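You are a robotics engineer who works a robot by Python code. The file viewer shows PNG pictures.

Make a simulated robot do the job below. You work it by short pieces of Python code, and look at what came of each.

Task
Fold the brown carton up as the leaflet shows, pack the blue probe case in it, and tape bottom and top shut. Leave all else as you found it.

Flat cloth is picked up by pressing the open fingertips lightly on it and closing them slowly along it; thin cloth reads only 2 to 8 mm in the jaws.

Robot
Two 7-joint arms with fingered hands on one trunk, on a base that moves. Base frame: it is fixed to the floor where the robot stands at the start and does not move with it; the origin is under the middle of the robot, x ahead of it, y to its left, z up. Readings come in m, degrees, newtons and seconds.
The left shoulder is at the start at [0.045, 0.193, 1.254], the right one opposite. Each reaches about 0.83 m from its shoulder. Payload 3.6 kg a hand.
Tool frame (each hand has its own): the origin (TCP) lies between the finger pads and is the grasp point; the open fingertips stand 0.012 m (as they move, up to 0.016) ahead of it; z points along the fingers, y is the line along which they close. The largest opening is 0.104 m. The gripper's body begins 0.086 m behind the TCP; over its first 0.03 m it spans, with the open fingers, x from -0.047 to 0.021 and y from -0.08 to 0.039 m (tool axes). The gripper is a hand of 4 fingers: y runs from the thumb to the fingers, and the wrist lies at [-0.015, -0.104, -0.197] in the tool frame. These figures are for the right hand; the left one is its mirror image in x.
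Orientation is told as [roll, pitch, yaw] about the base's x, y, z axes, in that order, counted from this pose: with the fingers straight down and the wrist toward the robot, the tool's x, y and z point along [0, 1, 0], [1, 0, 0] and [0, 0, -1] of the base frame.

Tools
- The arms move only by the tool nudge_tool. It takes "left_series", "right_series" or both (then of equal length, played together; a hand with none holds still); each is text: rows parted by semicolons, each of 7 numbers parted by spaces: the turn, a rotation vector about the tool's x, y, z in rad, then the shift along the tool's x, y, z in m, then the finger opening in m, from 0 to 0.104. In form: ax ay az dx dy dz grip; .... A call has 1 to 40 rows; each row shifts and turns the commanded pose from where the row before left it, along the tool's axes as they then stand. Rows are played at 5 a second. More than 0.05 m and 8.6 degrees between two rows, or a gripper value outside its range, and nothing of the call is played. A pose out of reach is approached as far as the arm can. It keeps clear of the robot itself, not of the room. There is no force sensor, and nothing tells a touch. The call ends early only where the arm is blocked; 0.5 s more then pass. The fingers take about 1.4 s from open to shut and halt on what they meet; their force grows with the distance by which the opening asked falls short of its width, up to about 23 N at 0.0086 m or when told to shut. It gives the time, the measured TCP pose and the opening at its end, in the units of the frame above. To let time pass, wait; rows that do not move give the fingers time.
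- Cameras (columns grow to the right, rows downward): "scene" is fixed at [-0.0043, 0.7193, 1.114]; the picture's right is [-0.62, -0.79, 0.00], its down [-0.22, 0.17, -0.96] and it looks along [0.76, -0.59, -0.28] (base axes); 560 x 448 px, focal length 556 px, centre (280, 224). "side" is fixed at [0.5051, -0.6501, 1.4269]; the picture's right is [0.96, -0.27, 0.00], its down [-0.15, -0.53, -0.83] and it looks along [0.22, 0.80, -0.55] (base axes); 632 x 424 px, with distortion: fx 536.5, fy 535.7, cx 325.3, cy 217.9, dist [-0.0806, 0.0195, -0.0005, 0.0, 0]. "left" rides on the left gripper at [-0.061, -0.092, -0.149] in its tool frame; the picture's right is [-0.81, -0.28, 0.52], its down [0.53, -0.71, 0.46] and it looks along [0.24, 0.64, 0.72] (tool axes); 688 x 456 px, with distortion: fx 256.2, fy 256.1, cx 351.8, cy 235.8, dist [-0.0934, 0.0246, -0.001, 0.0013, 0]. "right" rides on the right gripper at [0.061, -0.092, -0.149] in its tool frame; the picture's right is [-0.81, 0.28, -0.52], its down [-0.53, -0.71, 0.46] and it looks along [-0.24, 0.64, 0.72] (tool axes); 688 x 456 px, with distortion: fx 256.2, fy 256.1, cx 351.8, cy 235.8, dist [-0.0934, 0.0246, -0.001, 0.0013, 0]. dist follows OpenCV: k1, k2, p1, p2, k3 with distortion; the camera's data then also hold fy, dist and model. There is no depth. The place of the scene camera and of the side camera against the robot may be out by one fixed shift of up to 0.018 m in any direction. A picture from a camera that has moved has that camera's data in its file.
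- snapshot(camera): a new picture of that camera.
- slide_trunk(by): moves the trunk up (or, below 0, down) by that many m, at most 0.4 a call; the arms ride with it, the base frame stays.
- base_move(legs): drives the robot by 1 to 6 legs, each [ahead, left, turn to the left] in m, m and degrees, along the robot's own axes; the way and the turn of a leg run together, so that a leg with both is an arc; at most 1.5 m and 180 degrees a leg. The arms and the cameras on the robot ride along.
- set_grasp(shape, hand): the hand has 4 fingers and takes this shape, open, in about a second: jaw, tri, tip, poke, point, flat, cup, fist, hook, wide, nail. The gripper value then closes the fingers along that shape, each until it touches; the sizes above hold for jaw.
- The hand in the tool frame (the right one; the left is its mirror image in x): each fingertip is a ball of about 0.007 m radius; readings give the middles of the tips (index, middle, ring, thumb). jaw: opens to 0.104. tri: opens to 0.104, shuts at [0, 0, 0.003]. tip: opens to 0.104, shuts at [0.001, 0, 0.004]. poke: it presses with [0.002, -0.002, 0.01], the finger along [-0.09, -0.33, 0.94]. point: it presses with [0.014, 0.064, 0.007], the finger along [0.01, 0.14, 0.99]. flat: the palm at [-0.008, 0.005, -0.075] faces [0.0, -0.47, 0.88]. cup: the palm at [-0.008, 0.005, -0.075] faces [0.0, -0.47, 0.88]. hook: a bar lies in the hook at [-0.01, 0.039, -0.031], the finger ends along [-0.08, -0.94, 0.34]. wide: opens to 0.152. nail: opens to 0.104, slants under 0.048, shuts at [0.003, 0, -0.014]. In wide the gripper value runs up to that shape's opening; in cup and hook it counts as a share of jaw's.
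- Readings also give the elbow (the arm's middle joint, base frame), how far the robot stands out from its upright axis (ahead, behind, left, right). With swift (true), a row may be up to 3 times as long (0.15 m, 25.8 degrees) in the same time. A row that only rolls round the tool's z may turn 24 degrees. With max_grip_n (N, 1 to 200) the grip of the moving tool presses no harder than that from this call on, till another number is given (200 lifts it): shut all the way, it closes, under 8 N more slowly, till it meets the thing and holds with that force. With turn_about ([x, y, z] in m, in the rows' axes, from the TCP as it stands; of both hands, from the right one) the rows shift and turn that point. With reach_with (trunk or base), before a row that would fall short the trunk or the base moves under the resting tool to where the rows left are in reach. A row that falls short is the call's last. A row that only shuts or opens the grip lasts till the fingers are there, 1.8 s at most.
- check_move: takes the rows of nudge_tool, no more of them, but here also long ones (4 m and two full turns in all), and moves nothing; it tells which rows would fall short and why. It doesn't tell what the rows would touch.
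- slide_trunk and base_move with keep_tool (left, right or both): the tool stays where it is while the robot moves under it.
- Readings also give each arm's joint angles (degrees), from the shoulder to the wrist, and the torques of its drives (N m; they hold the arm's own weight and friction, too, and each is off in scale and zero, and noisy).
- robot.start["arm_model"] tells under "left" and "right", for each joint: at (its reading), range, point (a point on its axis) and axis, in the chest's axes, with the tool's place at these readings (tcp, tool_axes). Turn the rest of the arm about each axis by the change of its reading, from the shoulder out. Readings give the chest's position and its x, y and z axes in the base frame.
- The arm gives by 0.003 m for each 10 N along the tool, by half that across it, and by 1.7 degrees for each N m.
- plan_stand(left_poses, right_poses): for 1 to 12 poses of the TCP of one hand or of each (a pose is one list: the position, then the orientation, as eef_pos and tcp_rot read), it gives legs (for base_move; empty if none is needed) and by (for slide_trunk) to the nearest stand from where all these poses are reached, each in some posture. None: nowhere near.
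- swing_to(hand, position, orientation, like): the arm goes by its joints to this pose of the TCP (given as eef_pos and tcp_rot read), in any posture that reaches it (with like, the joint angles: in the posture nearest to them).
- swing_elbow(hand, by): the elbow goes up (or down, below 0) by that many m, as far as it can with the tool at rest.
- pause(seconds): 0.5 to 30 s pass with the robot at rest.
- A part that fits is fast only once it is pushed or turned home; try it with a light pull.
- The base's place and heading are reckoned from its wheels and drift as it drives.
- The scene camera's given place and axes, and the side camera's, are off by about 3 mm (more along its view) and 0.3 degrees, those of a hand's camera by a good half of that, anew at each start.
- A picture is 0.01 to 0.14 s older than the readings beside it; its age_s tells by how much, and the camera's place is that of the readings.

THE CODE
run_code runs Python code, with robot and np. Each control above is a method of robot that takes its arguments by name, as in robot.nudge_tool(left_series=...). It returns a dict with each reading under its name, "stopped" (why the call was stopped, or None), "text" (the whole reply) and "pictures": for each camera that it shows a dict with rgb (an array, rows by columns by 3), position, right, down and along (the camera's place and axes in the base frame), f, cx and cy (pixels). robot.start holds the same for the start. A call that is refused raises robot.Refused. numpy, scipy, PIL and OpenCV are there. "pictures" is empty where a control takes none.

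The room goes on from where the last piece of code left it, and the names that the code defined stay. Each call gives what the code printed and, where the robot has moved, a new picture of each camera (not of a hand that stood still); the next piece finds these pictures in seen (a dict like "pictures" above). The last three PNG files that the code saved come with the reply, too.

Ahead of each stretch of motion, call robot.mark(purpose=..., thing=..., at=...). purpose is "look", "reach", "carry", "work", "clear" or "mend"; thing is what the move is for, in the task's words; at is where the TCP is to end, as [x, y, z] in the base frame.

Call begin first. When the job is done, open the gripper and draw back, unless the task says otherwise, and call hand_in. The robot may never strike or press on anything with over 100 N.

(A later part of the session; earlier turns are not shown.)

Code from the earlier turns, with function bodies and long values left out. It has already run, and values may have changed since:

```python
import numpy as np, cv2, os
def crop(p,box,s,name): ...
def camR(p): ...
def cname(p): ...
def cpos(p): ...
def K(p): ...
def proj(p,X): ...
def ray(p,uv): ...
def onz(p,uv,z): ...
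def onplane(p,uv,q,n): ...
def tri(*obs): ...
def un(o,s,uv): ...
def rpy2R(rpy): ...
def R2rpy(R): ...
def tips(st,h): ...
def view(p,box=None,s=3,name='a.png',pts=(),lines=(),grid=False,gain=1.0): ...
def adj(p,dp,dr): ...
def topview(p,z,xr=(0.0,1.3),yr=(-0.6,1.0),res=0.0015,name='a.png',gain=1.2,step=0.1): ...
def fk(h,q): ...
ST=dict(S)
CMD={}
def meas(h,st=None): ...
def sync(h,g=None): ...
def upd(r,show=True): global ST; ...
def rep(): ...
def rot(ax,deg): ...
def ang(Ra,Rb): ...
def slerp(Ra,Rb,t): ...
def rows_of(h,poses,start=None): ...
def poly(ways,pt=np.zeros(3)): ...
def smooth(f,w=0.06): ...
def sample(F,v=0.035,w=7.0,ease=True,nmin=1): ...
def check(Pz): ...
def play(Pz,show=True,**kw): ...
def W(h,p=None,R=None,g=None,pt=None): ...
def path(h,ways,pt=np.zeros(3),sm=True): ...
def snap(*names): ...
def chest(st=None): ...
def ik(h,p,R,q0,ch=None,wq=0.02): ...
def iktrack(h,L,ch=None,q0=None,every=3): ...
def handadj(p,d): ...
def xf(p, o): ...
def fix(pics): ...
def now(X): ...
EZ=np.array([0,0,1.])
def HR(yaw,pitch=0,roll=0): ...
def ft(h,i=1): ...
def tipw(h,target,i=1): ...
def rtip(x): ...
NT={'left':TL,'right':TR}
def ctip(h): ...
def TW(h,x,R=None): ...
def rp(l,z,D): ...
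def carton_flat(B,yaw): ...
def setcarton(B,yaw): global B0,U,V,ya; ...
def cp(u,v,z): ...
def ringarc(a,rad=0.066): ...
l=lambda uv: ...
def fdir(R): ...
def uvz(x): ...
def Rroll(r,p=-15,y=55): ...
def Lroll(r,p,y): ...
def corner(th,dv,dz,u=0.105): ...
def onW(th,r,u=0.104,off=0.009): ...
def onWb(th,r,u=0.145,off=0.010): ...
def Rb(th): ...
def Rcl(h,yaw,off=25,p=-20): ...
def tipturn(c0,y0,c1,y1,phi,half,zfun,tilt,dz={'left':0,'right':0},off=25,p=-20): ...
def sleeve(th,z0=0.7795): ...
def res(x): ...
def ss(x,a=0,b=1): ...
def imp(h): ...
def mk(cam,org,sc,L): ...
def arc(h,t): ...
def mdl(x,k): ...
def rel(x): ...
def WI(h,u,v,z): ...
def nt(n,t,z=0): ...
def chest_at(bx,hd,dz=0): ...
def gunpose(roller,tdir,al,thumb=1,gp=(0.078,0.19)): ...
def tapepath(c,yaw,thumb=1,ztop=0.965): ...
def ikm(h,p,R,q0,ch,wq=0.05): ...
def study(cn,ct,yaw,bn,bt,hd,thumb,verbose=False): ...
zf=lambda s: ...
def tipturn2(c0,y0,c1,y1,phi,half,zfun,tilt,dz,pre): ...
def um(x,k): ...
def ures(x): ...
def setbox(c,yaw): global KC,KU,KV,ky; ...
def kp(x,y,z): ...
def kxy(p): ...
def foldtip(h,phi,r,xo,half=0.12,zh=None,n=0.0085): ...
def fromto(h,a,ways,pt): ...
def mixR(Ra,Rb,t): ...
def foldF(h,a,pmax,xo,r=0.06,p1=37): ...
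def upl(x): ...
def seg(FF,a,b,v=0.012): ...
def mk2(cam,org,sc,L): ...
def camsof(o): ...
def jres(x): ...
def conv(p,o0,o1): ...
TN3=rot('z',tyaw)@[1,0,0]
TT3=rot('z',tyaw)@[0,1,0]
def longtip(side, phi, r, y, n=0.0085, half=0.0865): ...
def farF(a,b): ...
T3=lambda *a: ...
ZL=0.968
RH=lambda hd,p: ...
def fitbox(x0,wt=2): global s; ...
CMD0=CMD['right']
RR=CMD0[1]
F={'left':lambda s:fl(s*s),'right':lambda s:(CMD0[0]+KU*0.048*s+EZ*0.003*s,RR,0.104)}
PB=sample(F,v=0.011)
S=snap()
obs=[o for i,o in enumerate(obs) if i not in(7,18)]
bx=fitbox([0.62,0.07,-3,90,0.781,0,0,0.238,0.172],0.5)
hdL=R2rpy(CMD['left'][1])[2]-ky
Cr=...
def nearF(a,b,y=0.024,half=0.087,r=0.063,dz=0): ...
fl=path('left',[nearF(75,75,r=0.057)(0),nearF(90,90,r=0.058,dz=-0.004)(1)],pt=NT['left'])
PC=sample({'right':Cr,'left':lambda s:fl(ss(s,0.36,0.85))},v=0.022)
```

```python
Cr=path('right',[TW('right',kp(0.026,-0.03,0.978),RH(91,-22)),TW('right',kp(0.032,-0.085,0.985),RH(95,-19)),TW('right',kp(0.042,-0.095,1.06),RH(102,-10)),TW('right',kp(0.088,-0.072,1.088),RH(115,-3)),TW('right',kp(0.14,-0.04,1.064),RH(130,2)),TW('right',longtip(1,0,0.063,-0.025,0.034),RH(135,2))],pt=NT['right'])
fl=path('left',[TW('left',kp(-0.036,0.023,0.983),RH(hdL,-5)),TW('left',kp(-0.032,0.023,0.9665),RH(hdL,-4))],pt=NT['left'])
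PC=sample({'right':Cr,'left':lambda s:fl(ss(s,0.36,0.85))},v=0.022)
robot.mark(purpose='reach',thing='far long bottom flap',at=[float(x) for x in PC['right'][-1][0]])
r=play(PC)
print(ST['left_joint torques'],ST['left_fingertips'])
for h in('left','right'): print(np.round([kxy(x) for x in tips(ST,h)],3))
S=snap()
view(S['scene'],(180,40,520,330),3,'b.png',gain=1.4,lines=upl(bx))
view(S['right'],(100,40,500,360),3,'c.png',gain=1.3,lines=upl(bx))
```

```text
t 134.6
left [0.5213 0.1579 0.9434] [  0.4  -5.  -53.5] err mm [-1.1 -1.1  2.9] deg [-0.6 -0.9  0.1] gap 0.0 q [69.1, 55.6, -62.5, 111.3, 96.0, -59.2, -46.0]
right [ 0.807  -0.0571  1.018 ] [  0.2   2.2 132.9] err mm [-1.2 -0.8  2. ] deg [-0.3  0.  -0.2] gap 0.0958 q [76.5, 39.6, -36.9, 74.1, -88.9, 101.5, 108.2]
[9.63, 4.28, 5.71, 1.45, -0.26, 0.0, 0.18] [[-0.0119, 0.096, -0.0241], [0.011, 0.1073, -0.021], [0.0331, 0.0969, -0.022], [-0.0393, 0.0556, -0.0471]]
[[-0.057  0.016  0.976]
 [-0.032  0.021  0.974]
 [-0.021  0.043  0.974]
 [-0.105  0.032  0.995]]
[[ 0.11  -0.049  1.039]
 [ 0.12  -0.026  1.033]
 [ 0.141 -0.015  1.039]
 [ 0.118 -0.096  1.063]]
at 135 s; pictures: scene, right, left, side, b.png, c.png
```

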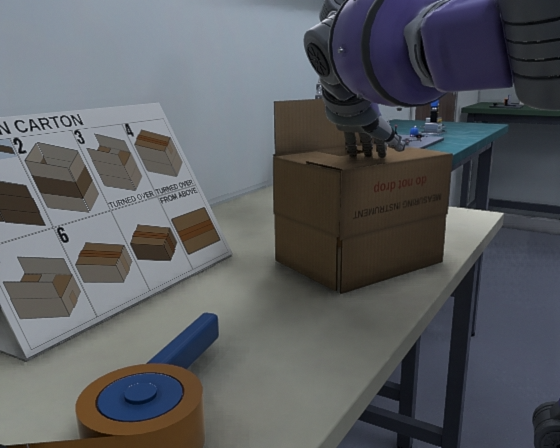

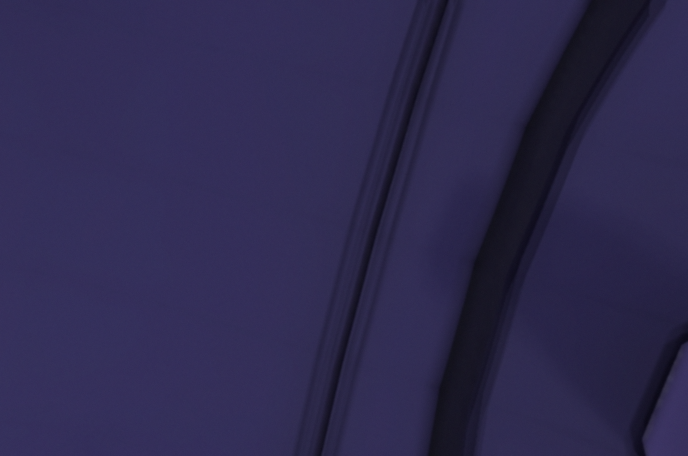

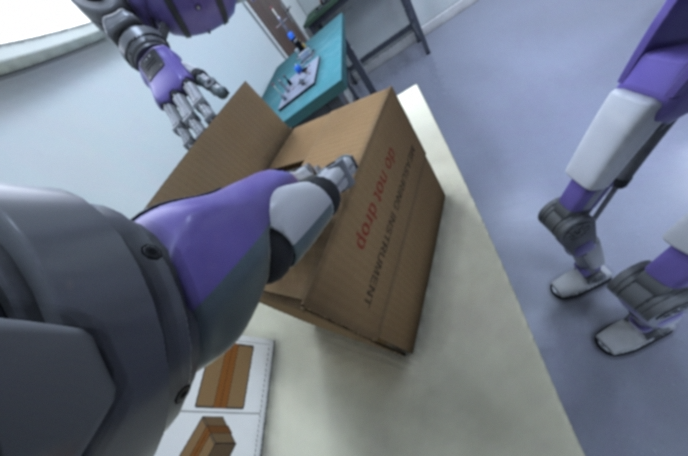

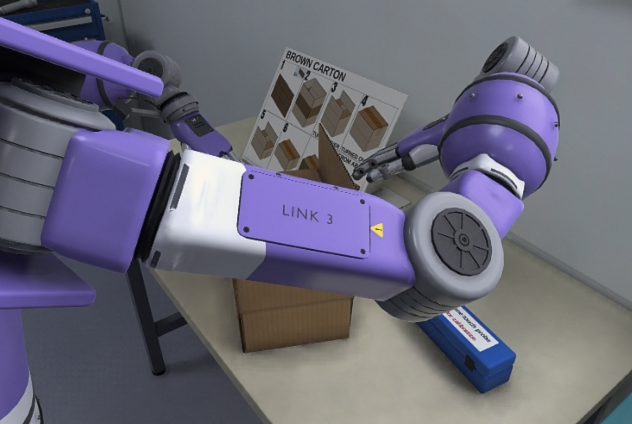

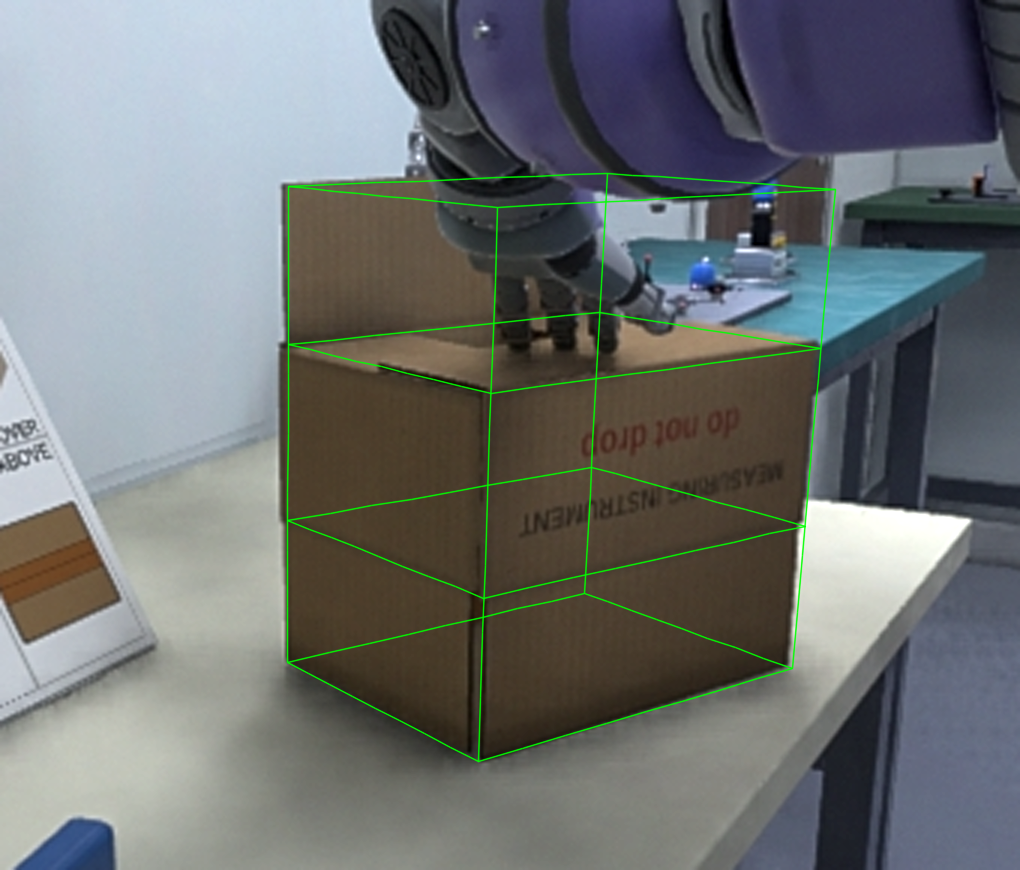

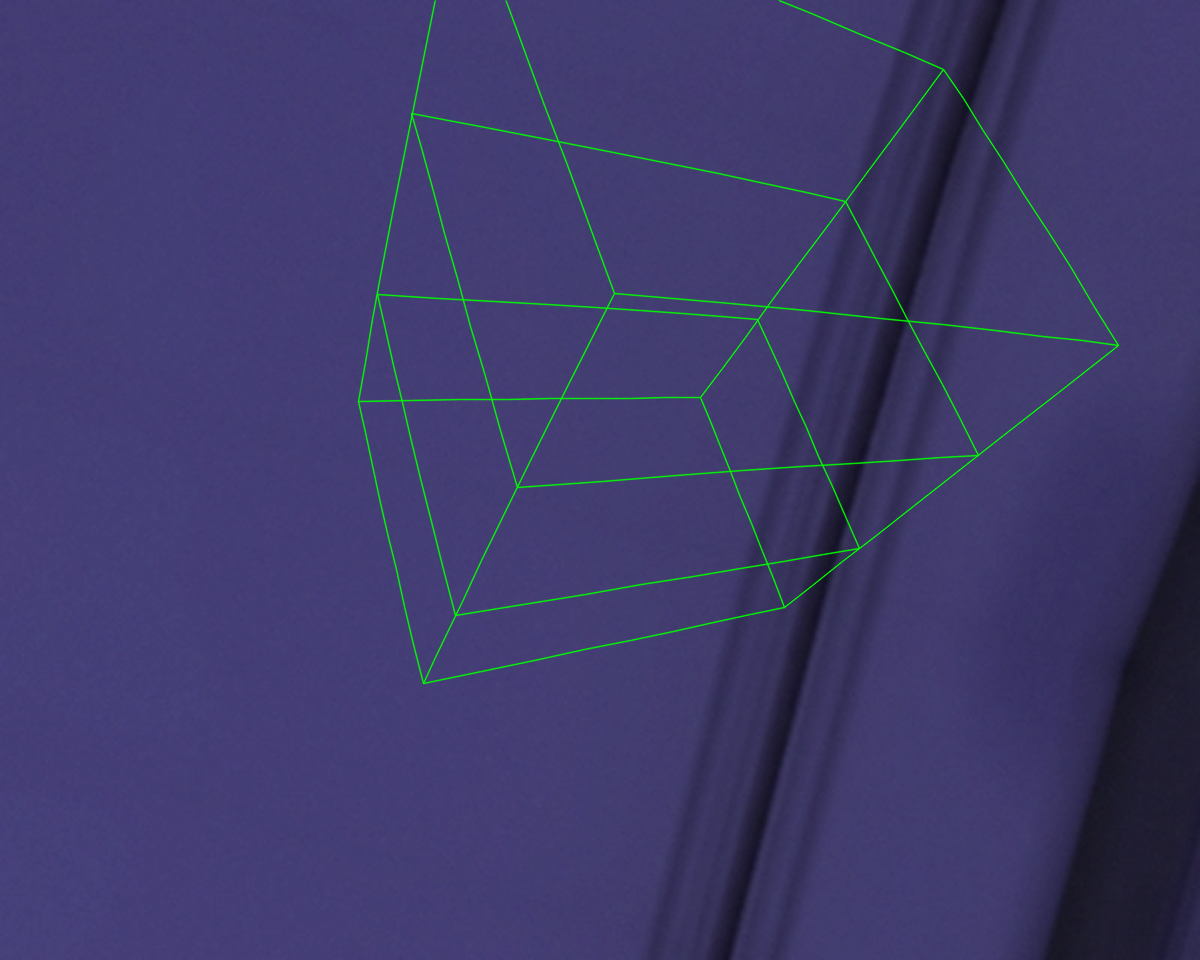

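```python
def farF(a,b,y=0.03,r=0.063):
    def f(s):
        ph=a+(b-a)*s;R=RH(135+12*ph/90,0-14*ph/90)
        n=0.0085+0.010*np.cos(np.radians(ph))-0.007*min(1,ph/45)
        return longtip(1,ph,r,y,n)-R@NT['right'],R,0.104
    return f
ff=farF(0,90)
PD0=sample({'right':path('right',[TW('right',longtip(1,0,0.063,0.015,0.028),RH(135,0)),ff(0)],pt=NT['right']),'left':path('left',[W('left',CMD['left'][0]-EZ*0.004)])},v=0.018)
PD=sample({'right':ff,'left':lambda s:PD0['left'][-1]},v=0.013)
a=PD['right'][-1];b=PD['left'][-1]
PE=sample({'right':fromto('right',a,[TW('right',kp(-0.012,0.036,0.9685),RH(148,-16))],NT['right']),'left':fromto('left',b,[(b[0]-KU*0.026+EZ*0.002,b[1],b[2])],NT['left'])},v=0.012)
PZ={h:PD0[h]+PD[h]+PE[h] for h in PD}
for p,R,g in PZ['right']:
    T=np.array([kxy(p+R@np.array(t)) for t in ST['right_fingertips']]);print(np.round(T[:,0],3),np.round(T[:,2],3))
check(PZ);iktrack('right',PZ['right'])
```

```text
[0.11  0.12  0.14  0.118] [1.037 1.031 1.037 1.061]
[0.108 0.118 0.138 0.116] [1.037 1.031 1.037 1.06 ]
[0.105 0.115 0.136 0.114] [1.037 1.031 1.037 1.06 ]
[0.099 0.109 0.13  0.108] [1.037 1.031 1.037 1.06 ]
[0.095 0.105 0.126 0.104] [1.037 1.031 1.037 1.06 ]
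[0.089 0.098 0.119 0.098] [1.038 1.032 1.038 1.06 ]
[0.076 0.085 0.105 0.087] [1.038 1.033 1.038 1.059]
[0.063 0.072 0.092 0.076] [1.036 1.03  1.036 1.056]
[0.053 0.06  0.081 0.067] [1.031 1.026 1.031 1.05 ]
[0.043 0.05  0.07  0.058] [1.025 1.02  1.025 1.043]
[0.035 0.042 0.062 0.052] [1.017 1.012 1.017 1.034]
[0.029 0.035 0.055 0.047] [1.008 1.004 1.009 1.024]
[0.024 0.03  0.049 0.043] [0.999 0.995 0.999 1.014]
[0.021 0.026 0.045 0.042] [0.989 0.985 0.989 1.002]
[0.02  0.024 0.043 0.041] [0.978 0.974 0.978 0.991]
[0.02  0.024 0.043 0.042] [0.973 0.969 0.973 0.985]
[0.015 0.019 0.039 0.038] [0.973 0.969 0.973 0.985]
[0.007 0.011 0.03  0.029] [0.972 0.969 0.973 0.984]
[-0.002  0.002  0.021  0.021] [0.972 0.969 0.972 0.983]
[-0.011 -0.007  0.012  0.012] [0.972 0.968 0.972 0.983]
[-0.015 -0.012  0.007  0.008] [0.971 0.968 0.972 0.982]
21 rows; check: every row is in reach
left fingertips at the last pose, as now bent (base frame): [[0.542, 0.077, 0.969], [0.567, 0.082, 0.967], [0.578, 0.104, 0.966], [0.495, 0.094, 0.99]]
right fingertips at the last pose, as now bent (base frame): [[0.608, 0.069, 0.972], [0.611, 0.094, 0.969], [0.632, 0.108, 0.971], [0.63, 0.021, 0.982]]
right 0 [ 77.  39. -37.  73. -89. 101. 108.] err 0.0 elbow [ 0.69 -0.31  1.14] wrist [ 0.89 -0.11  1.22]
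right 3 [ 79.  33. -39.  69. -91.  99. 109.] err 0.0 elbow [ 0.69 -0.28  1.13] wrist [ 0.88 -0.07  1.21]
right 6 [ 77.  32. -38.  72. -89.  98. 110.] err 0.0 elbow [ 0.69 -0.28  1.13] wrist [ 0.87 -0.07  1.2 ]
right 9 [ 72.  32. -37.  76. -86.  97. 108.] err 0.0 elbow [ 0.68 -0.29  1.1 ] wrist [ 0.85 -0.06  1.17]
right 12 [ 68.  30. -37.  73. -85.  96. 102.] err 0.0 elbow [ 0.67 -0.28  1.09] wrist [ 0.85 -0.06  1.13]
right 15 [ 67.  27. -38.  66. -84.  96.  94.] err 0.0 elbow [ 0.66 -0.27  1.08] wrist [ 0.85 -0.05  1.09]
right 18 [ 65.  27. -38.  70. -83.  95.  96.] err 0.0 elbow [ 0.66 -0.27  1.07] wrist [ 0.84 -0.05  1.09]
right 20 [ 63.  27. -38.  72. -83.  94.  97.] err 0.0 elbow [ 0.65 -0.27  1.06] wrist [ 0.82 -0.04  1.08]
at 135 s; pictures: scene, side
```

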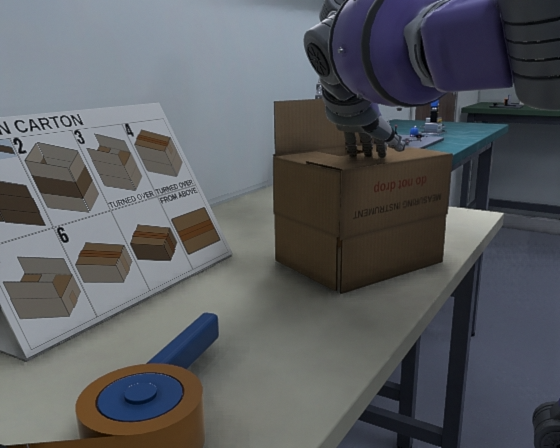

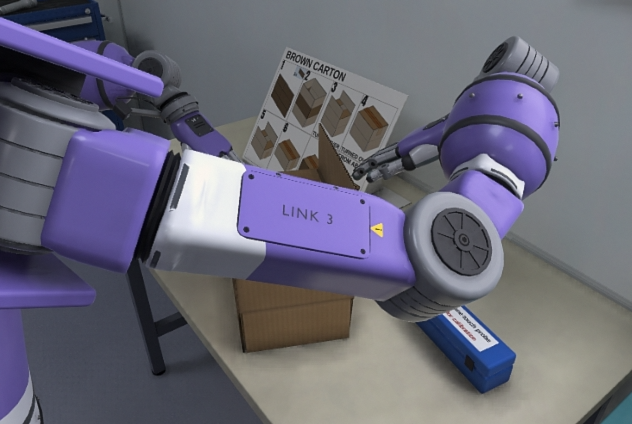

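```python
robot.mark(purpose='work',thing='far long bottom flap',at=[float(x) for x in PE['right'][-1][0]])
r=play({h:PD0[h]+PD[h] for h in PD})
for h in('left','right'): print(np.round([kxy(x) for x in tips(ST,h)],3))
S=snap()
view(S['scene'],(180,40,520,330),3,'b.png',gain=1.4,lines=upl(bx))
view(S['left'],(200,0,560,400),3,'c.png',gain=1.3,lines=upl(bx))
```

```text
t 138.4
left [0.5226 0.1599 0.942 ] [  0.6  -5.8 -54.3] err mm [0.2 0.9 5.5] deg [-1.1 -1.5 -0.6] gap 0.0 q [68.5, 55.5, -62.2, 110.6, 97.1, -58.8, -48.1]
right [0.721  0.0237 0.9309] [ -0.3 -15.  144.5] err mm [-1.6  1.8  5.1] deg [ 0.8  0.6 -0.7] gap 0.0 q [67.2, 27.9, -38.2, 66.0, -82.4, 95.1, 94.1]
[[-0.058  0.017  0.976]
 [-0.033  0.023  0.973]
 [-0.021  0.044  0.975]
 [-0.105  0.035  0.994]]
[[ 0.016  0.007  0.987]
 [ 0.021  0.034  0.982]
 [ 0.043  0.046  0.98 ]
 [ 0.041 -0.041  0.991]]
at 138 s; pictures: scene, right, side, b.png, c.png
```

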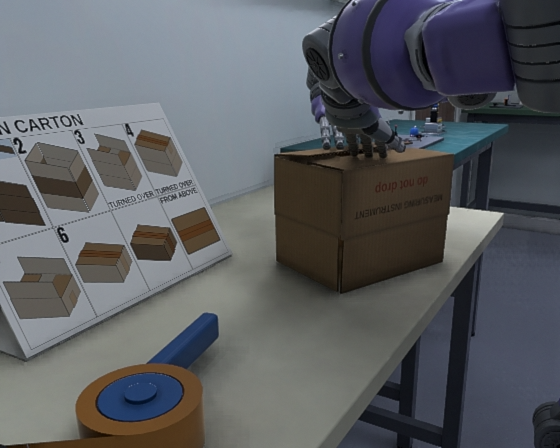

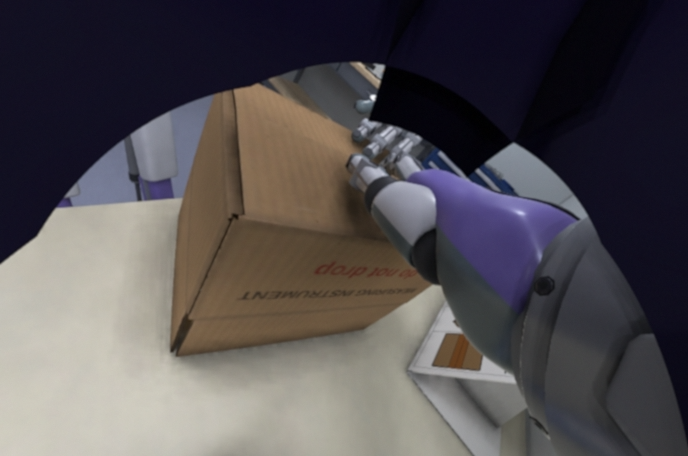

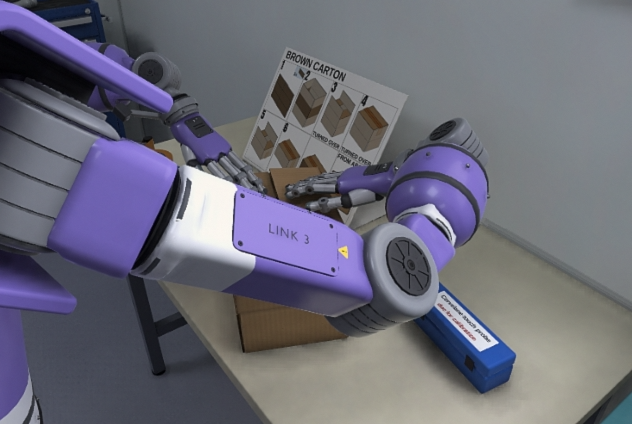

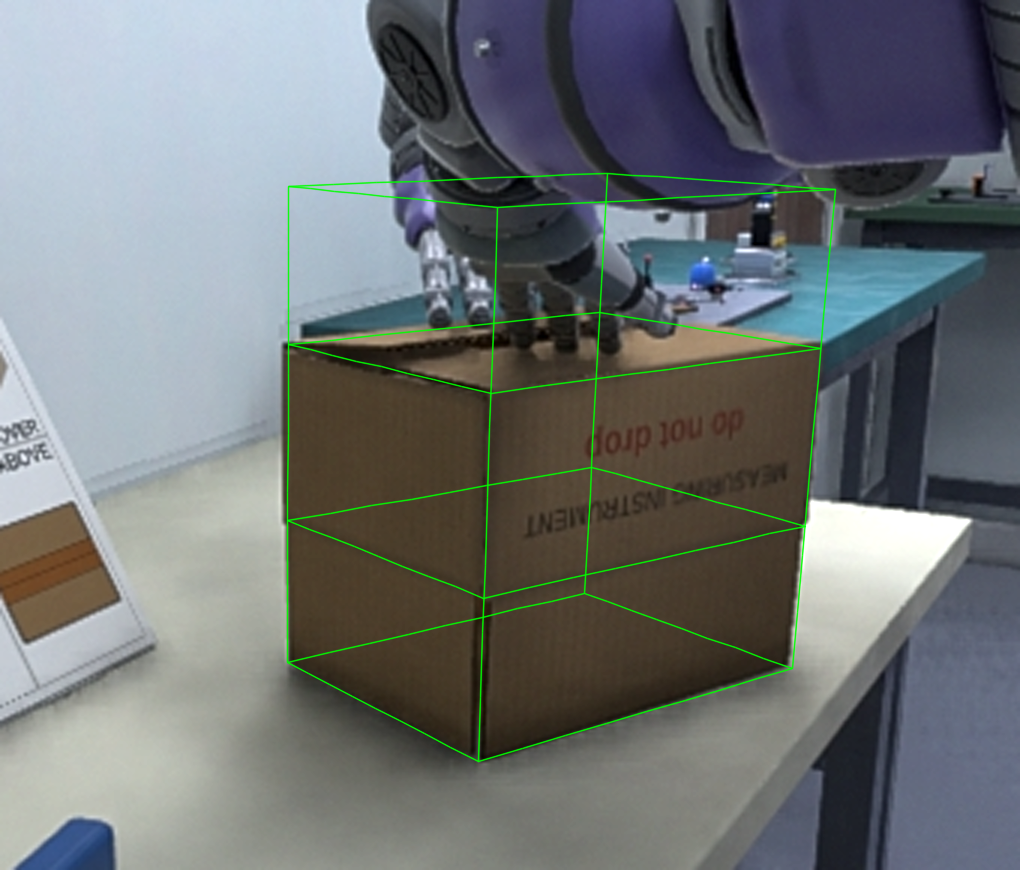

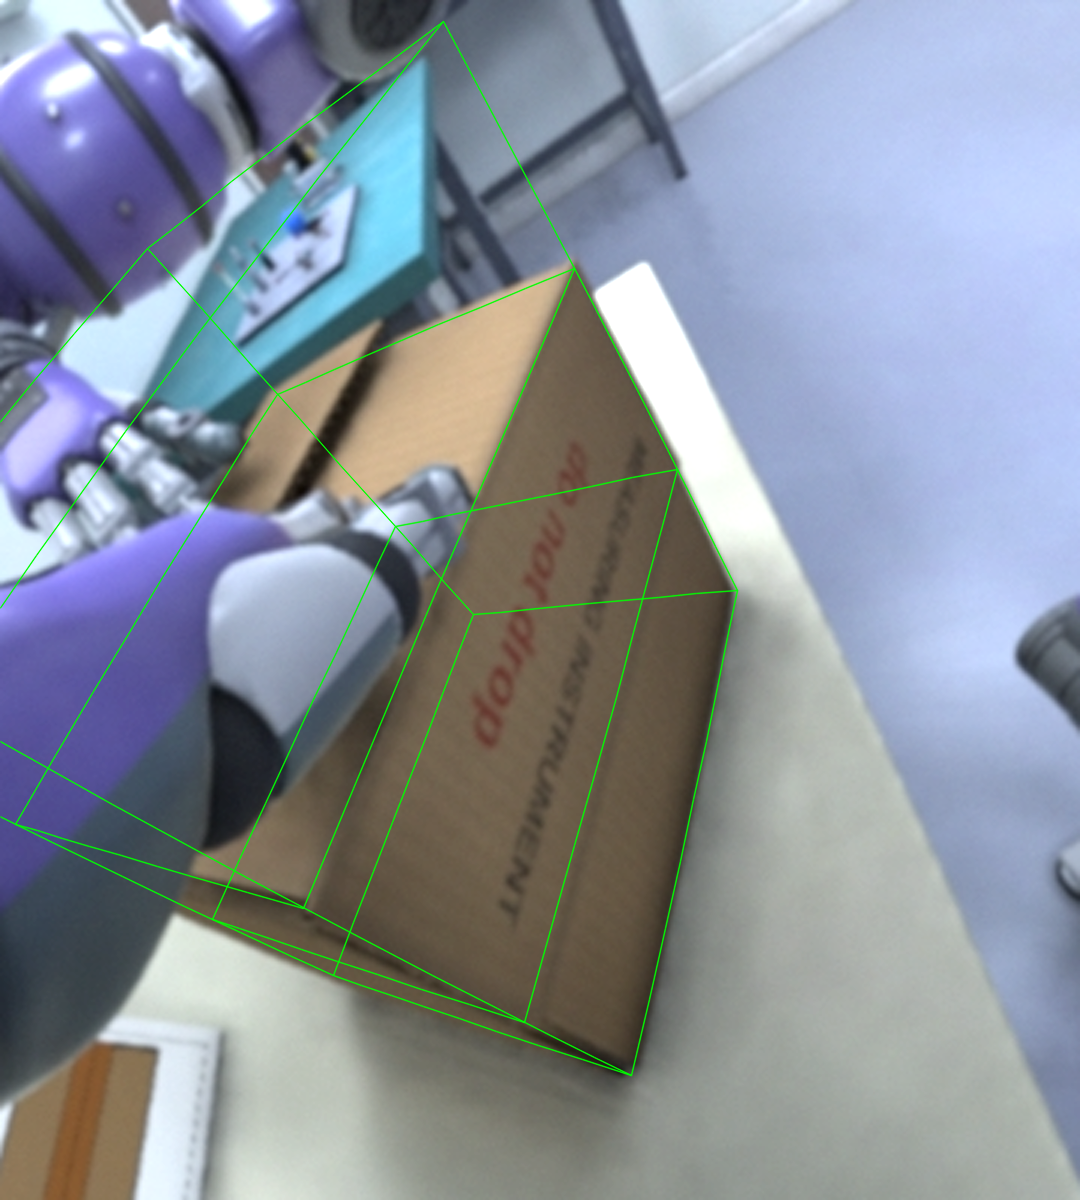

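```python
b=CMD['left']
PE=sample({'right':path('right',[TW('right',kp(0.015,0.032,0.963),RH(147,-14)),TW('right',kp(-0.013,0.036,0.960),RH(148,-14))],pt=NT['right']),'left':path('left',[(b[0]-KU*0.028+EZ*0.003,b[1],b[2])])},v=0.010)
r=play(PE)
for h in('left','right'): print(np.round([kxy(x) for x in tips(ST,h)],3))
S=snap()
view(S['scene'],(240,100,480,310),4,'b.png',gain=1.4)
view(S['left'],(200,0,560,400),3,'c.png',gain=1.3)
print(ST['right_joint torques'])
```

```text
t 140.1
left [0.4957 0.1582 0.9442] [  0.5  -5.1 -54. ] err mm [ 1.3 -1.7  4.7] deg [-0.6 -1.1 -0.3] gap 0.0 q [66.5, 60.4, -61.6, 115.6, 97.3, -57.7, -47.4]
right [0.6873 0.0304 0.9222] [ -0.6 -15.9 145.7] err mm [-0.1  0.   5.9] deg [ 1.5  1.2 -0.6] gap 0.0959 q [63.4, 28.0, -38.8, 73.4, -82.3, 92.3, 97.5]
[[-0.084  0.015  0.978]
 [-0.06   0.022  0.972]
 [-0.047  0.042  0.976]
 [-0.131  0.031  0.996]]
[[-0.014  0.011  0.971]
 [-0.013  0.036  0.971]
 [ 0.008  0.049  0.971]
 [ 0.008 -0.037  0.983]]
[10.12, 1.05, 0.09, 3.99, -1.04, 0.48, -0.08]
at 140 s; pictures: scene, right, left, side, b.png, c.png
```

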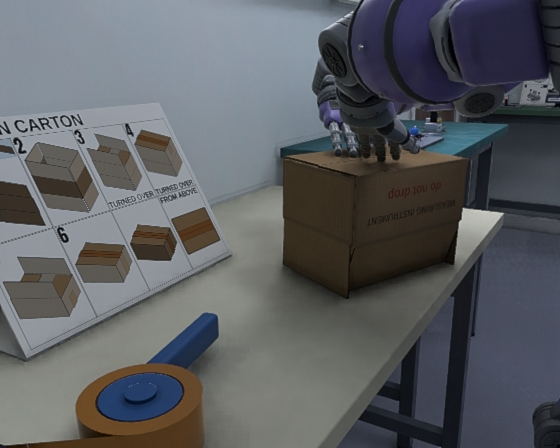

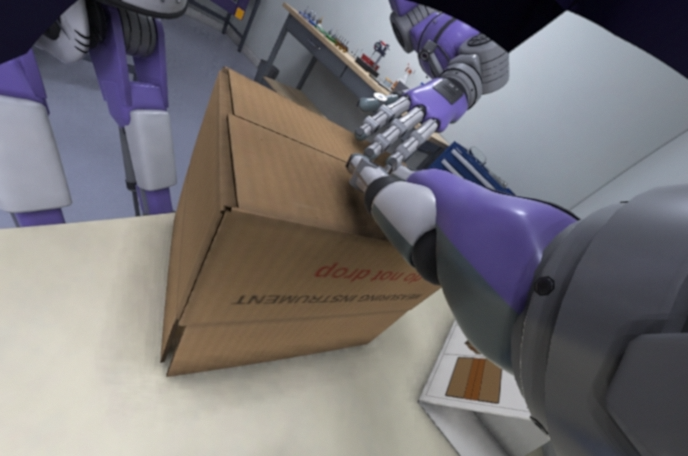

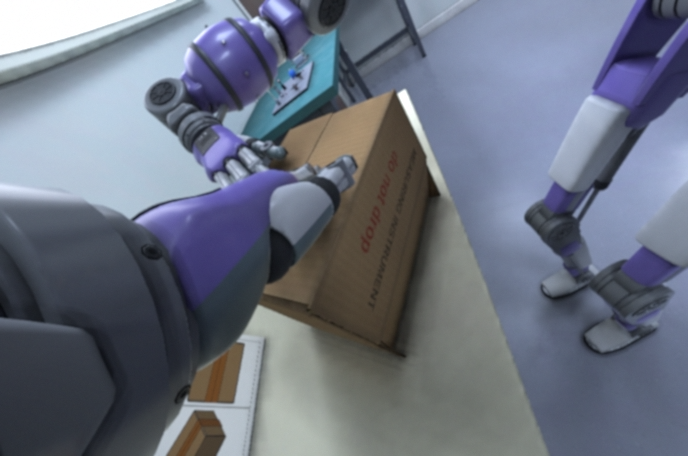

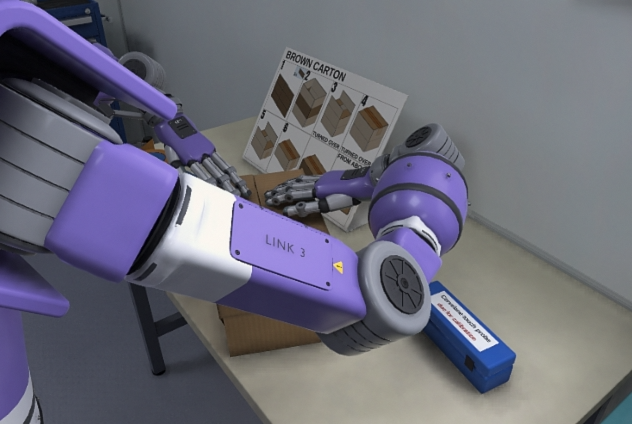

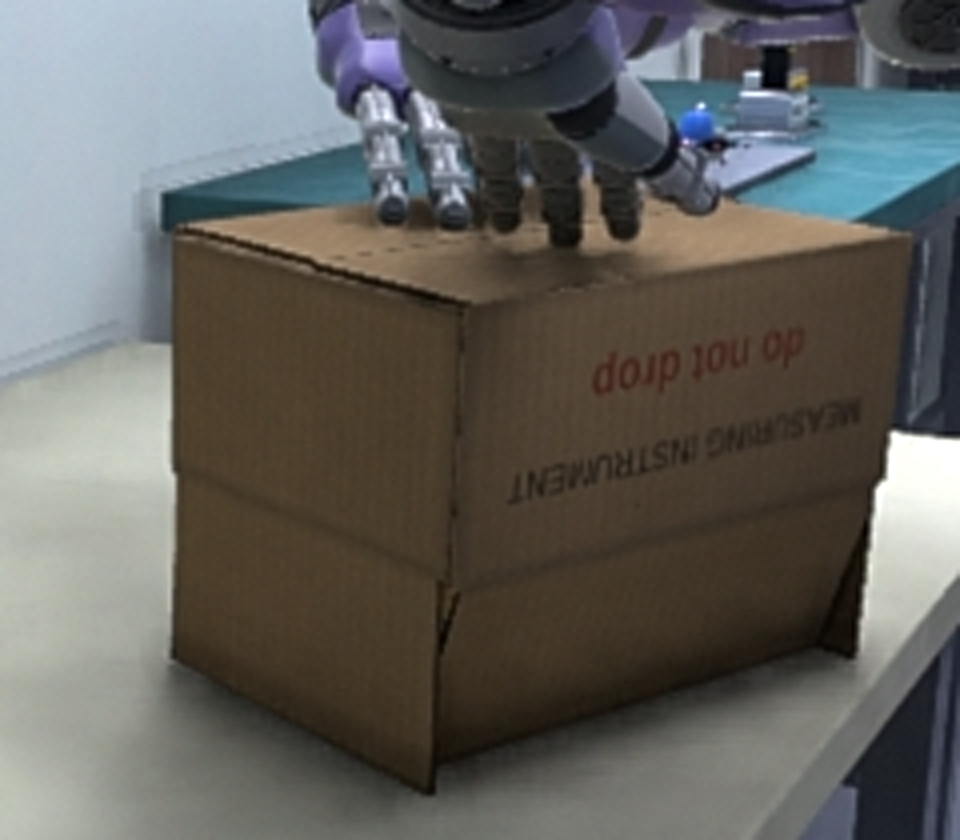

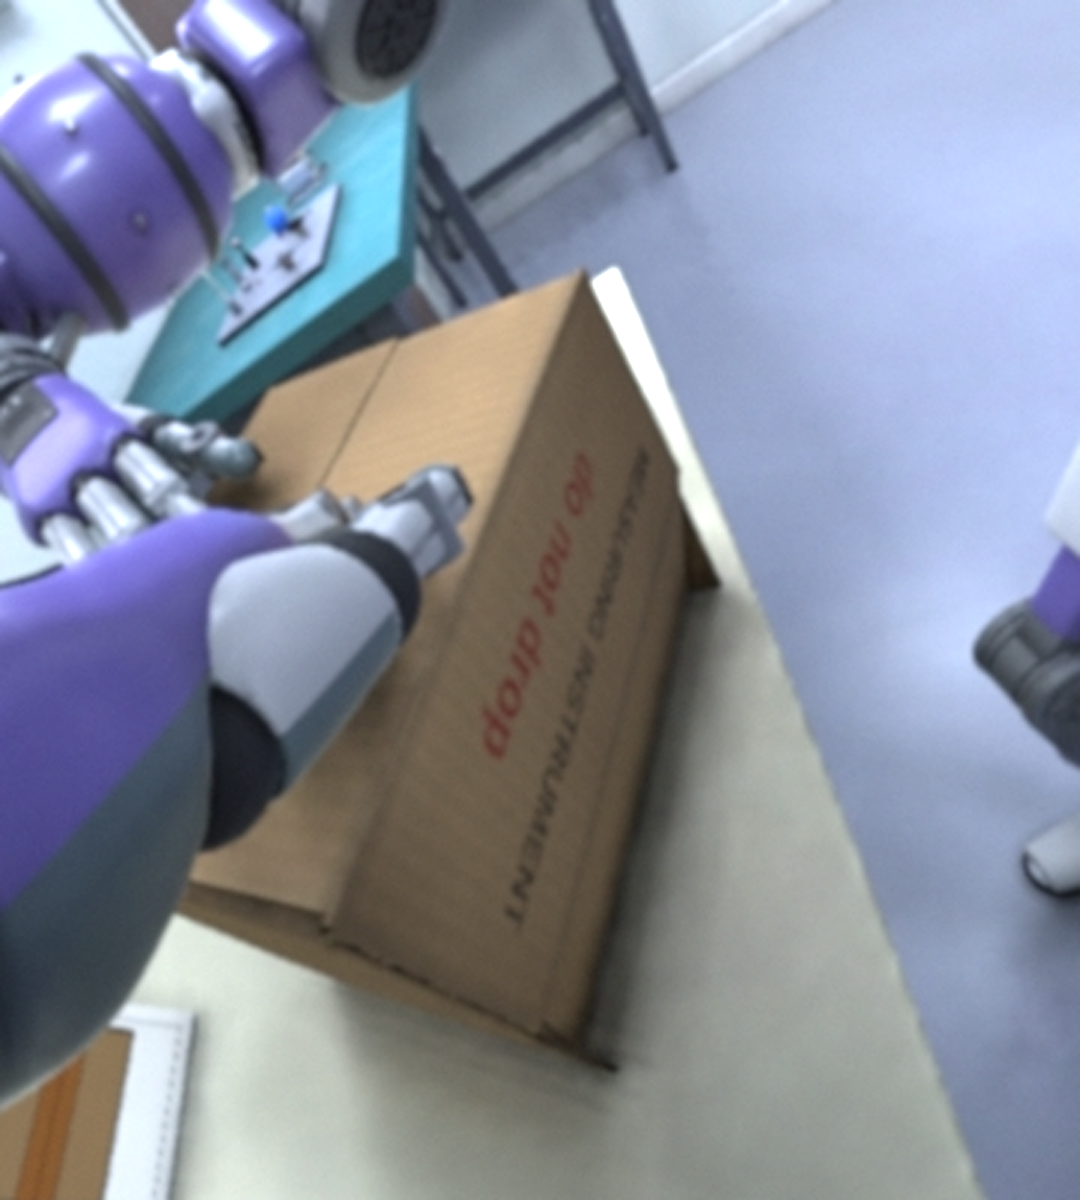

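```python
a=CMD['right'];b=CMD['left']
F={'right':lambda s:(a[0]+EZ*0.002*min(1,s*3)+(KU*0.001-KV*0.012)*s,a[1],a[2]),'left':lambda s:(b[0]-EZ*0.006*min(1,s*3)+KU*0.027*ss(s,0.2,1),b[1],b[2])}
PE=sample(F,v=0.007)
robot.mark(purpose='mend',thing='brown carton',at=[float(x) for x in PE['left'][-1][0]])
r=play(PE)
for h in('left','right'): print(np.round([kxy(x) for x in tips(ST,h)],3))
S=snap()
view(S['scene'],(240,100,480,310),4,'b.png',gain=1.4,lines=upl(bx)[:3]+[[kp(0,-0.118,ZL),kp(0,0.118,ZL)]])
view(S['left'],(200,0,560,400),3,'c.png',gain=1.3,lines=upl(bx)[:3]+[[kp(0,-0.118,ZL),kp(0,0.118,ZL)]])
```

```text
t 141.8
left [0.5221 0.1584 0.9407] [  0.6  -6.3 -54.3] err mm [ 0.7 -0.6  7.2] deg [-1.5 -1.8 -0.6] gap 0.0 q [68.2, 55.9, -62.9, 110.3, 97.8, -57.8, -49.1]
right [0.6854 0.0219 0.9256] [ -0.5 -15.7 145.1] err mm [-2.6  3.5  7.3] deg [ 1.4  1.1 -1.1] gap 0.0001 q [62.0, 29.8, -38.2, 75.4, -81.7, 92.1, 98.1]
[[-0.059  0.016  0.976]
 [-0.034  0.021  0.972]
 [-0.022  0.043  0.975]
 [-0.106  0.033  0.993]]
[[-0.016  0.002  0.974]
 [-0.012  0.028  0.971]
 [ 0.008  0.042  0.973]
 [ 0.006 -0.045  0.986]]
at 142 s; pictures: scene, right, left, side, b.png, c.png
```

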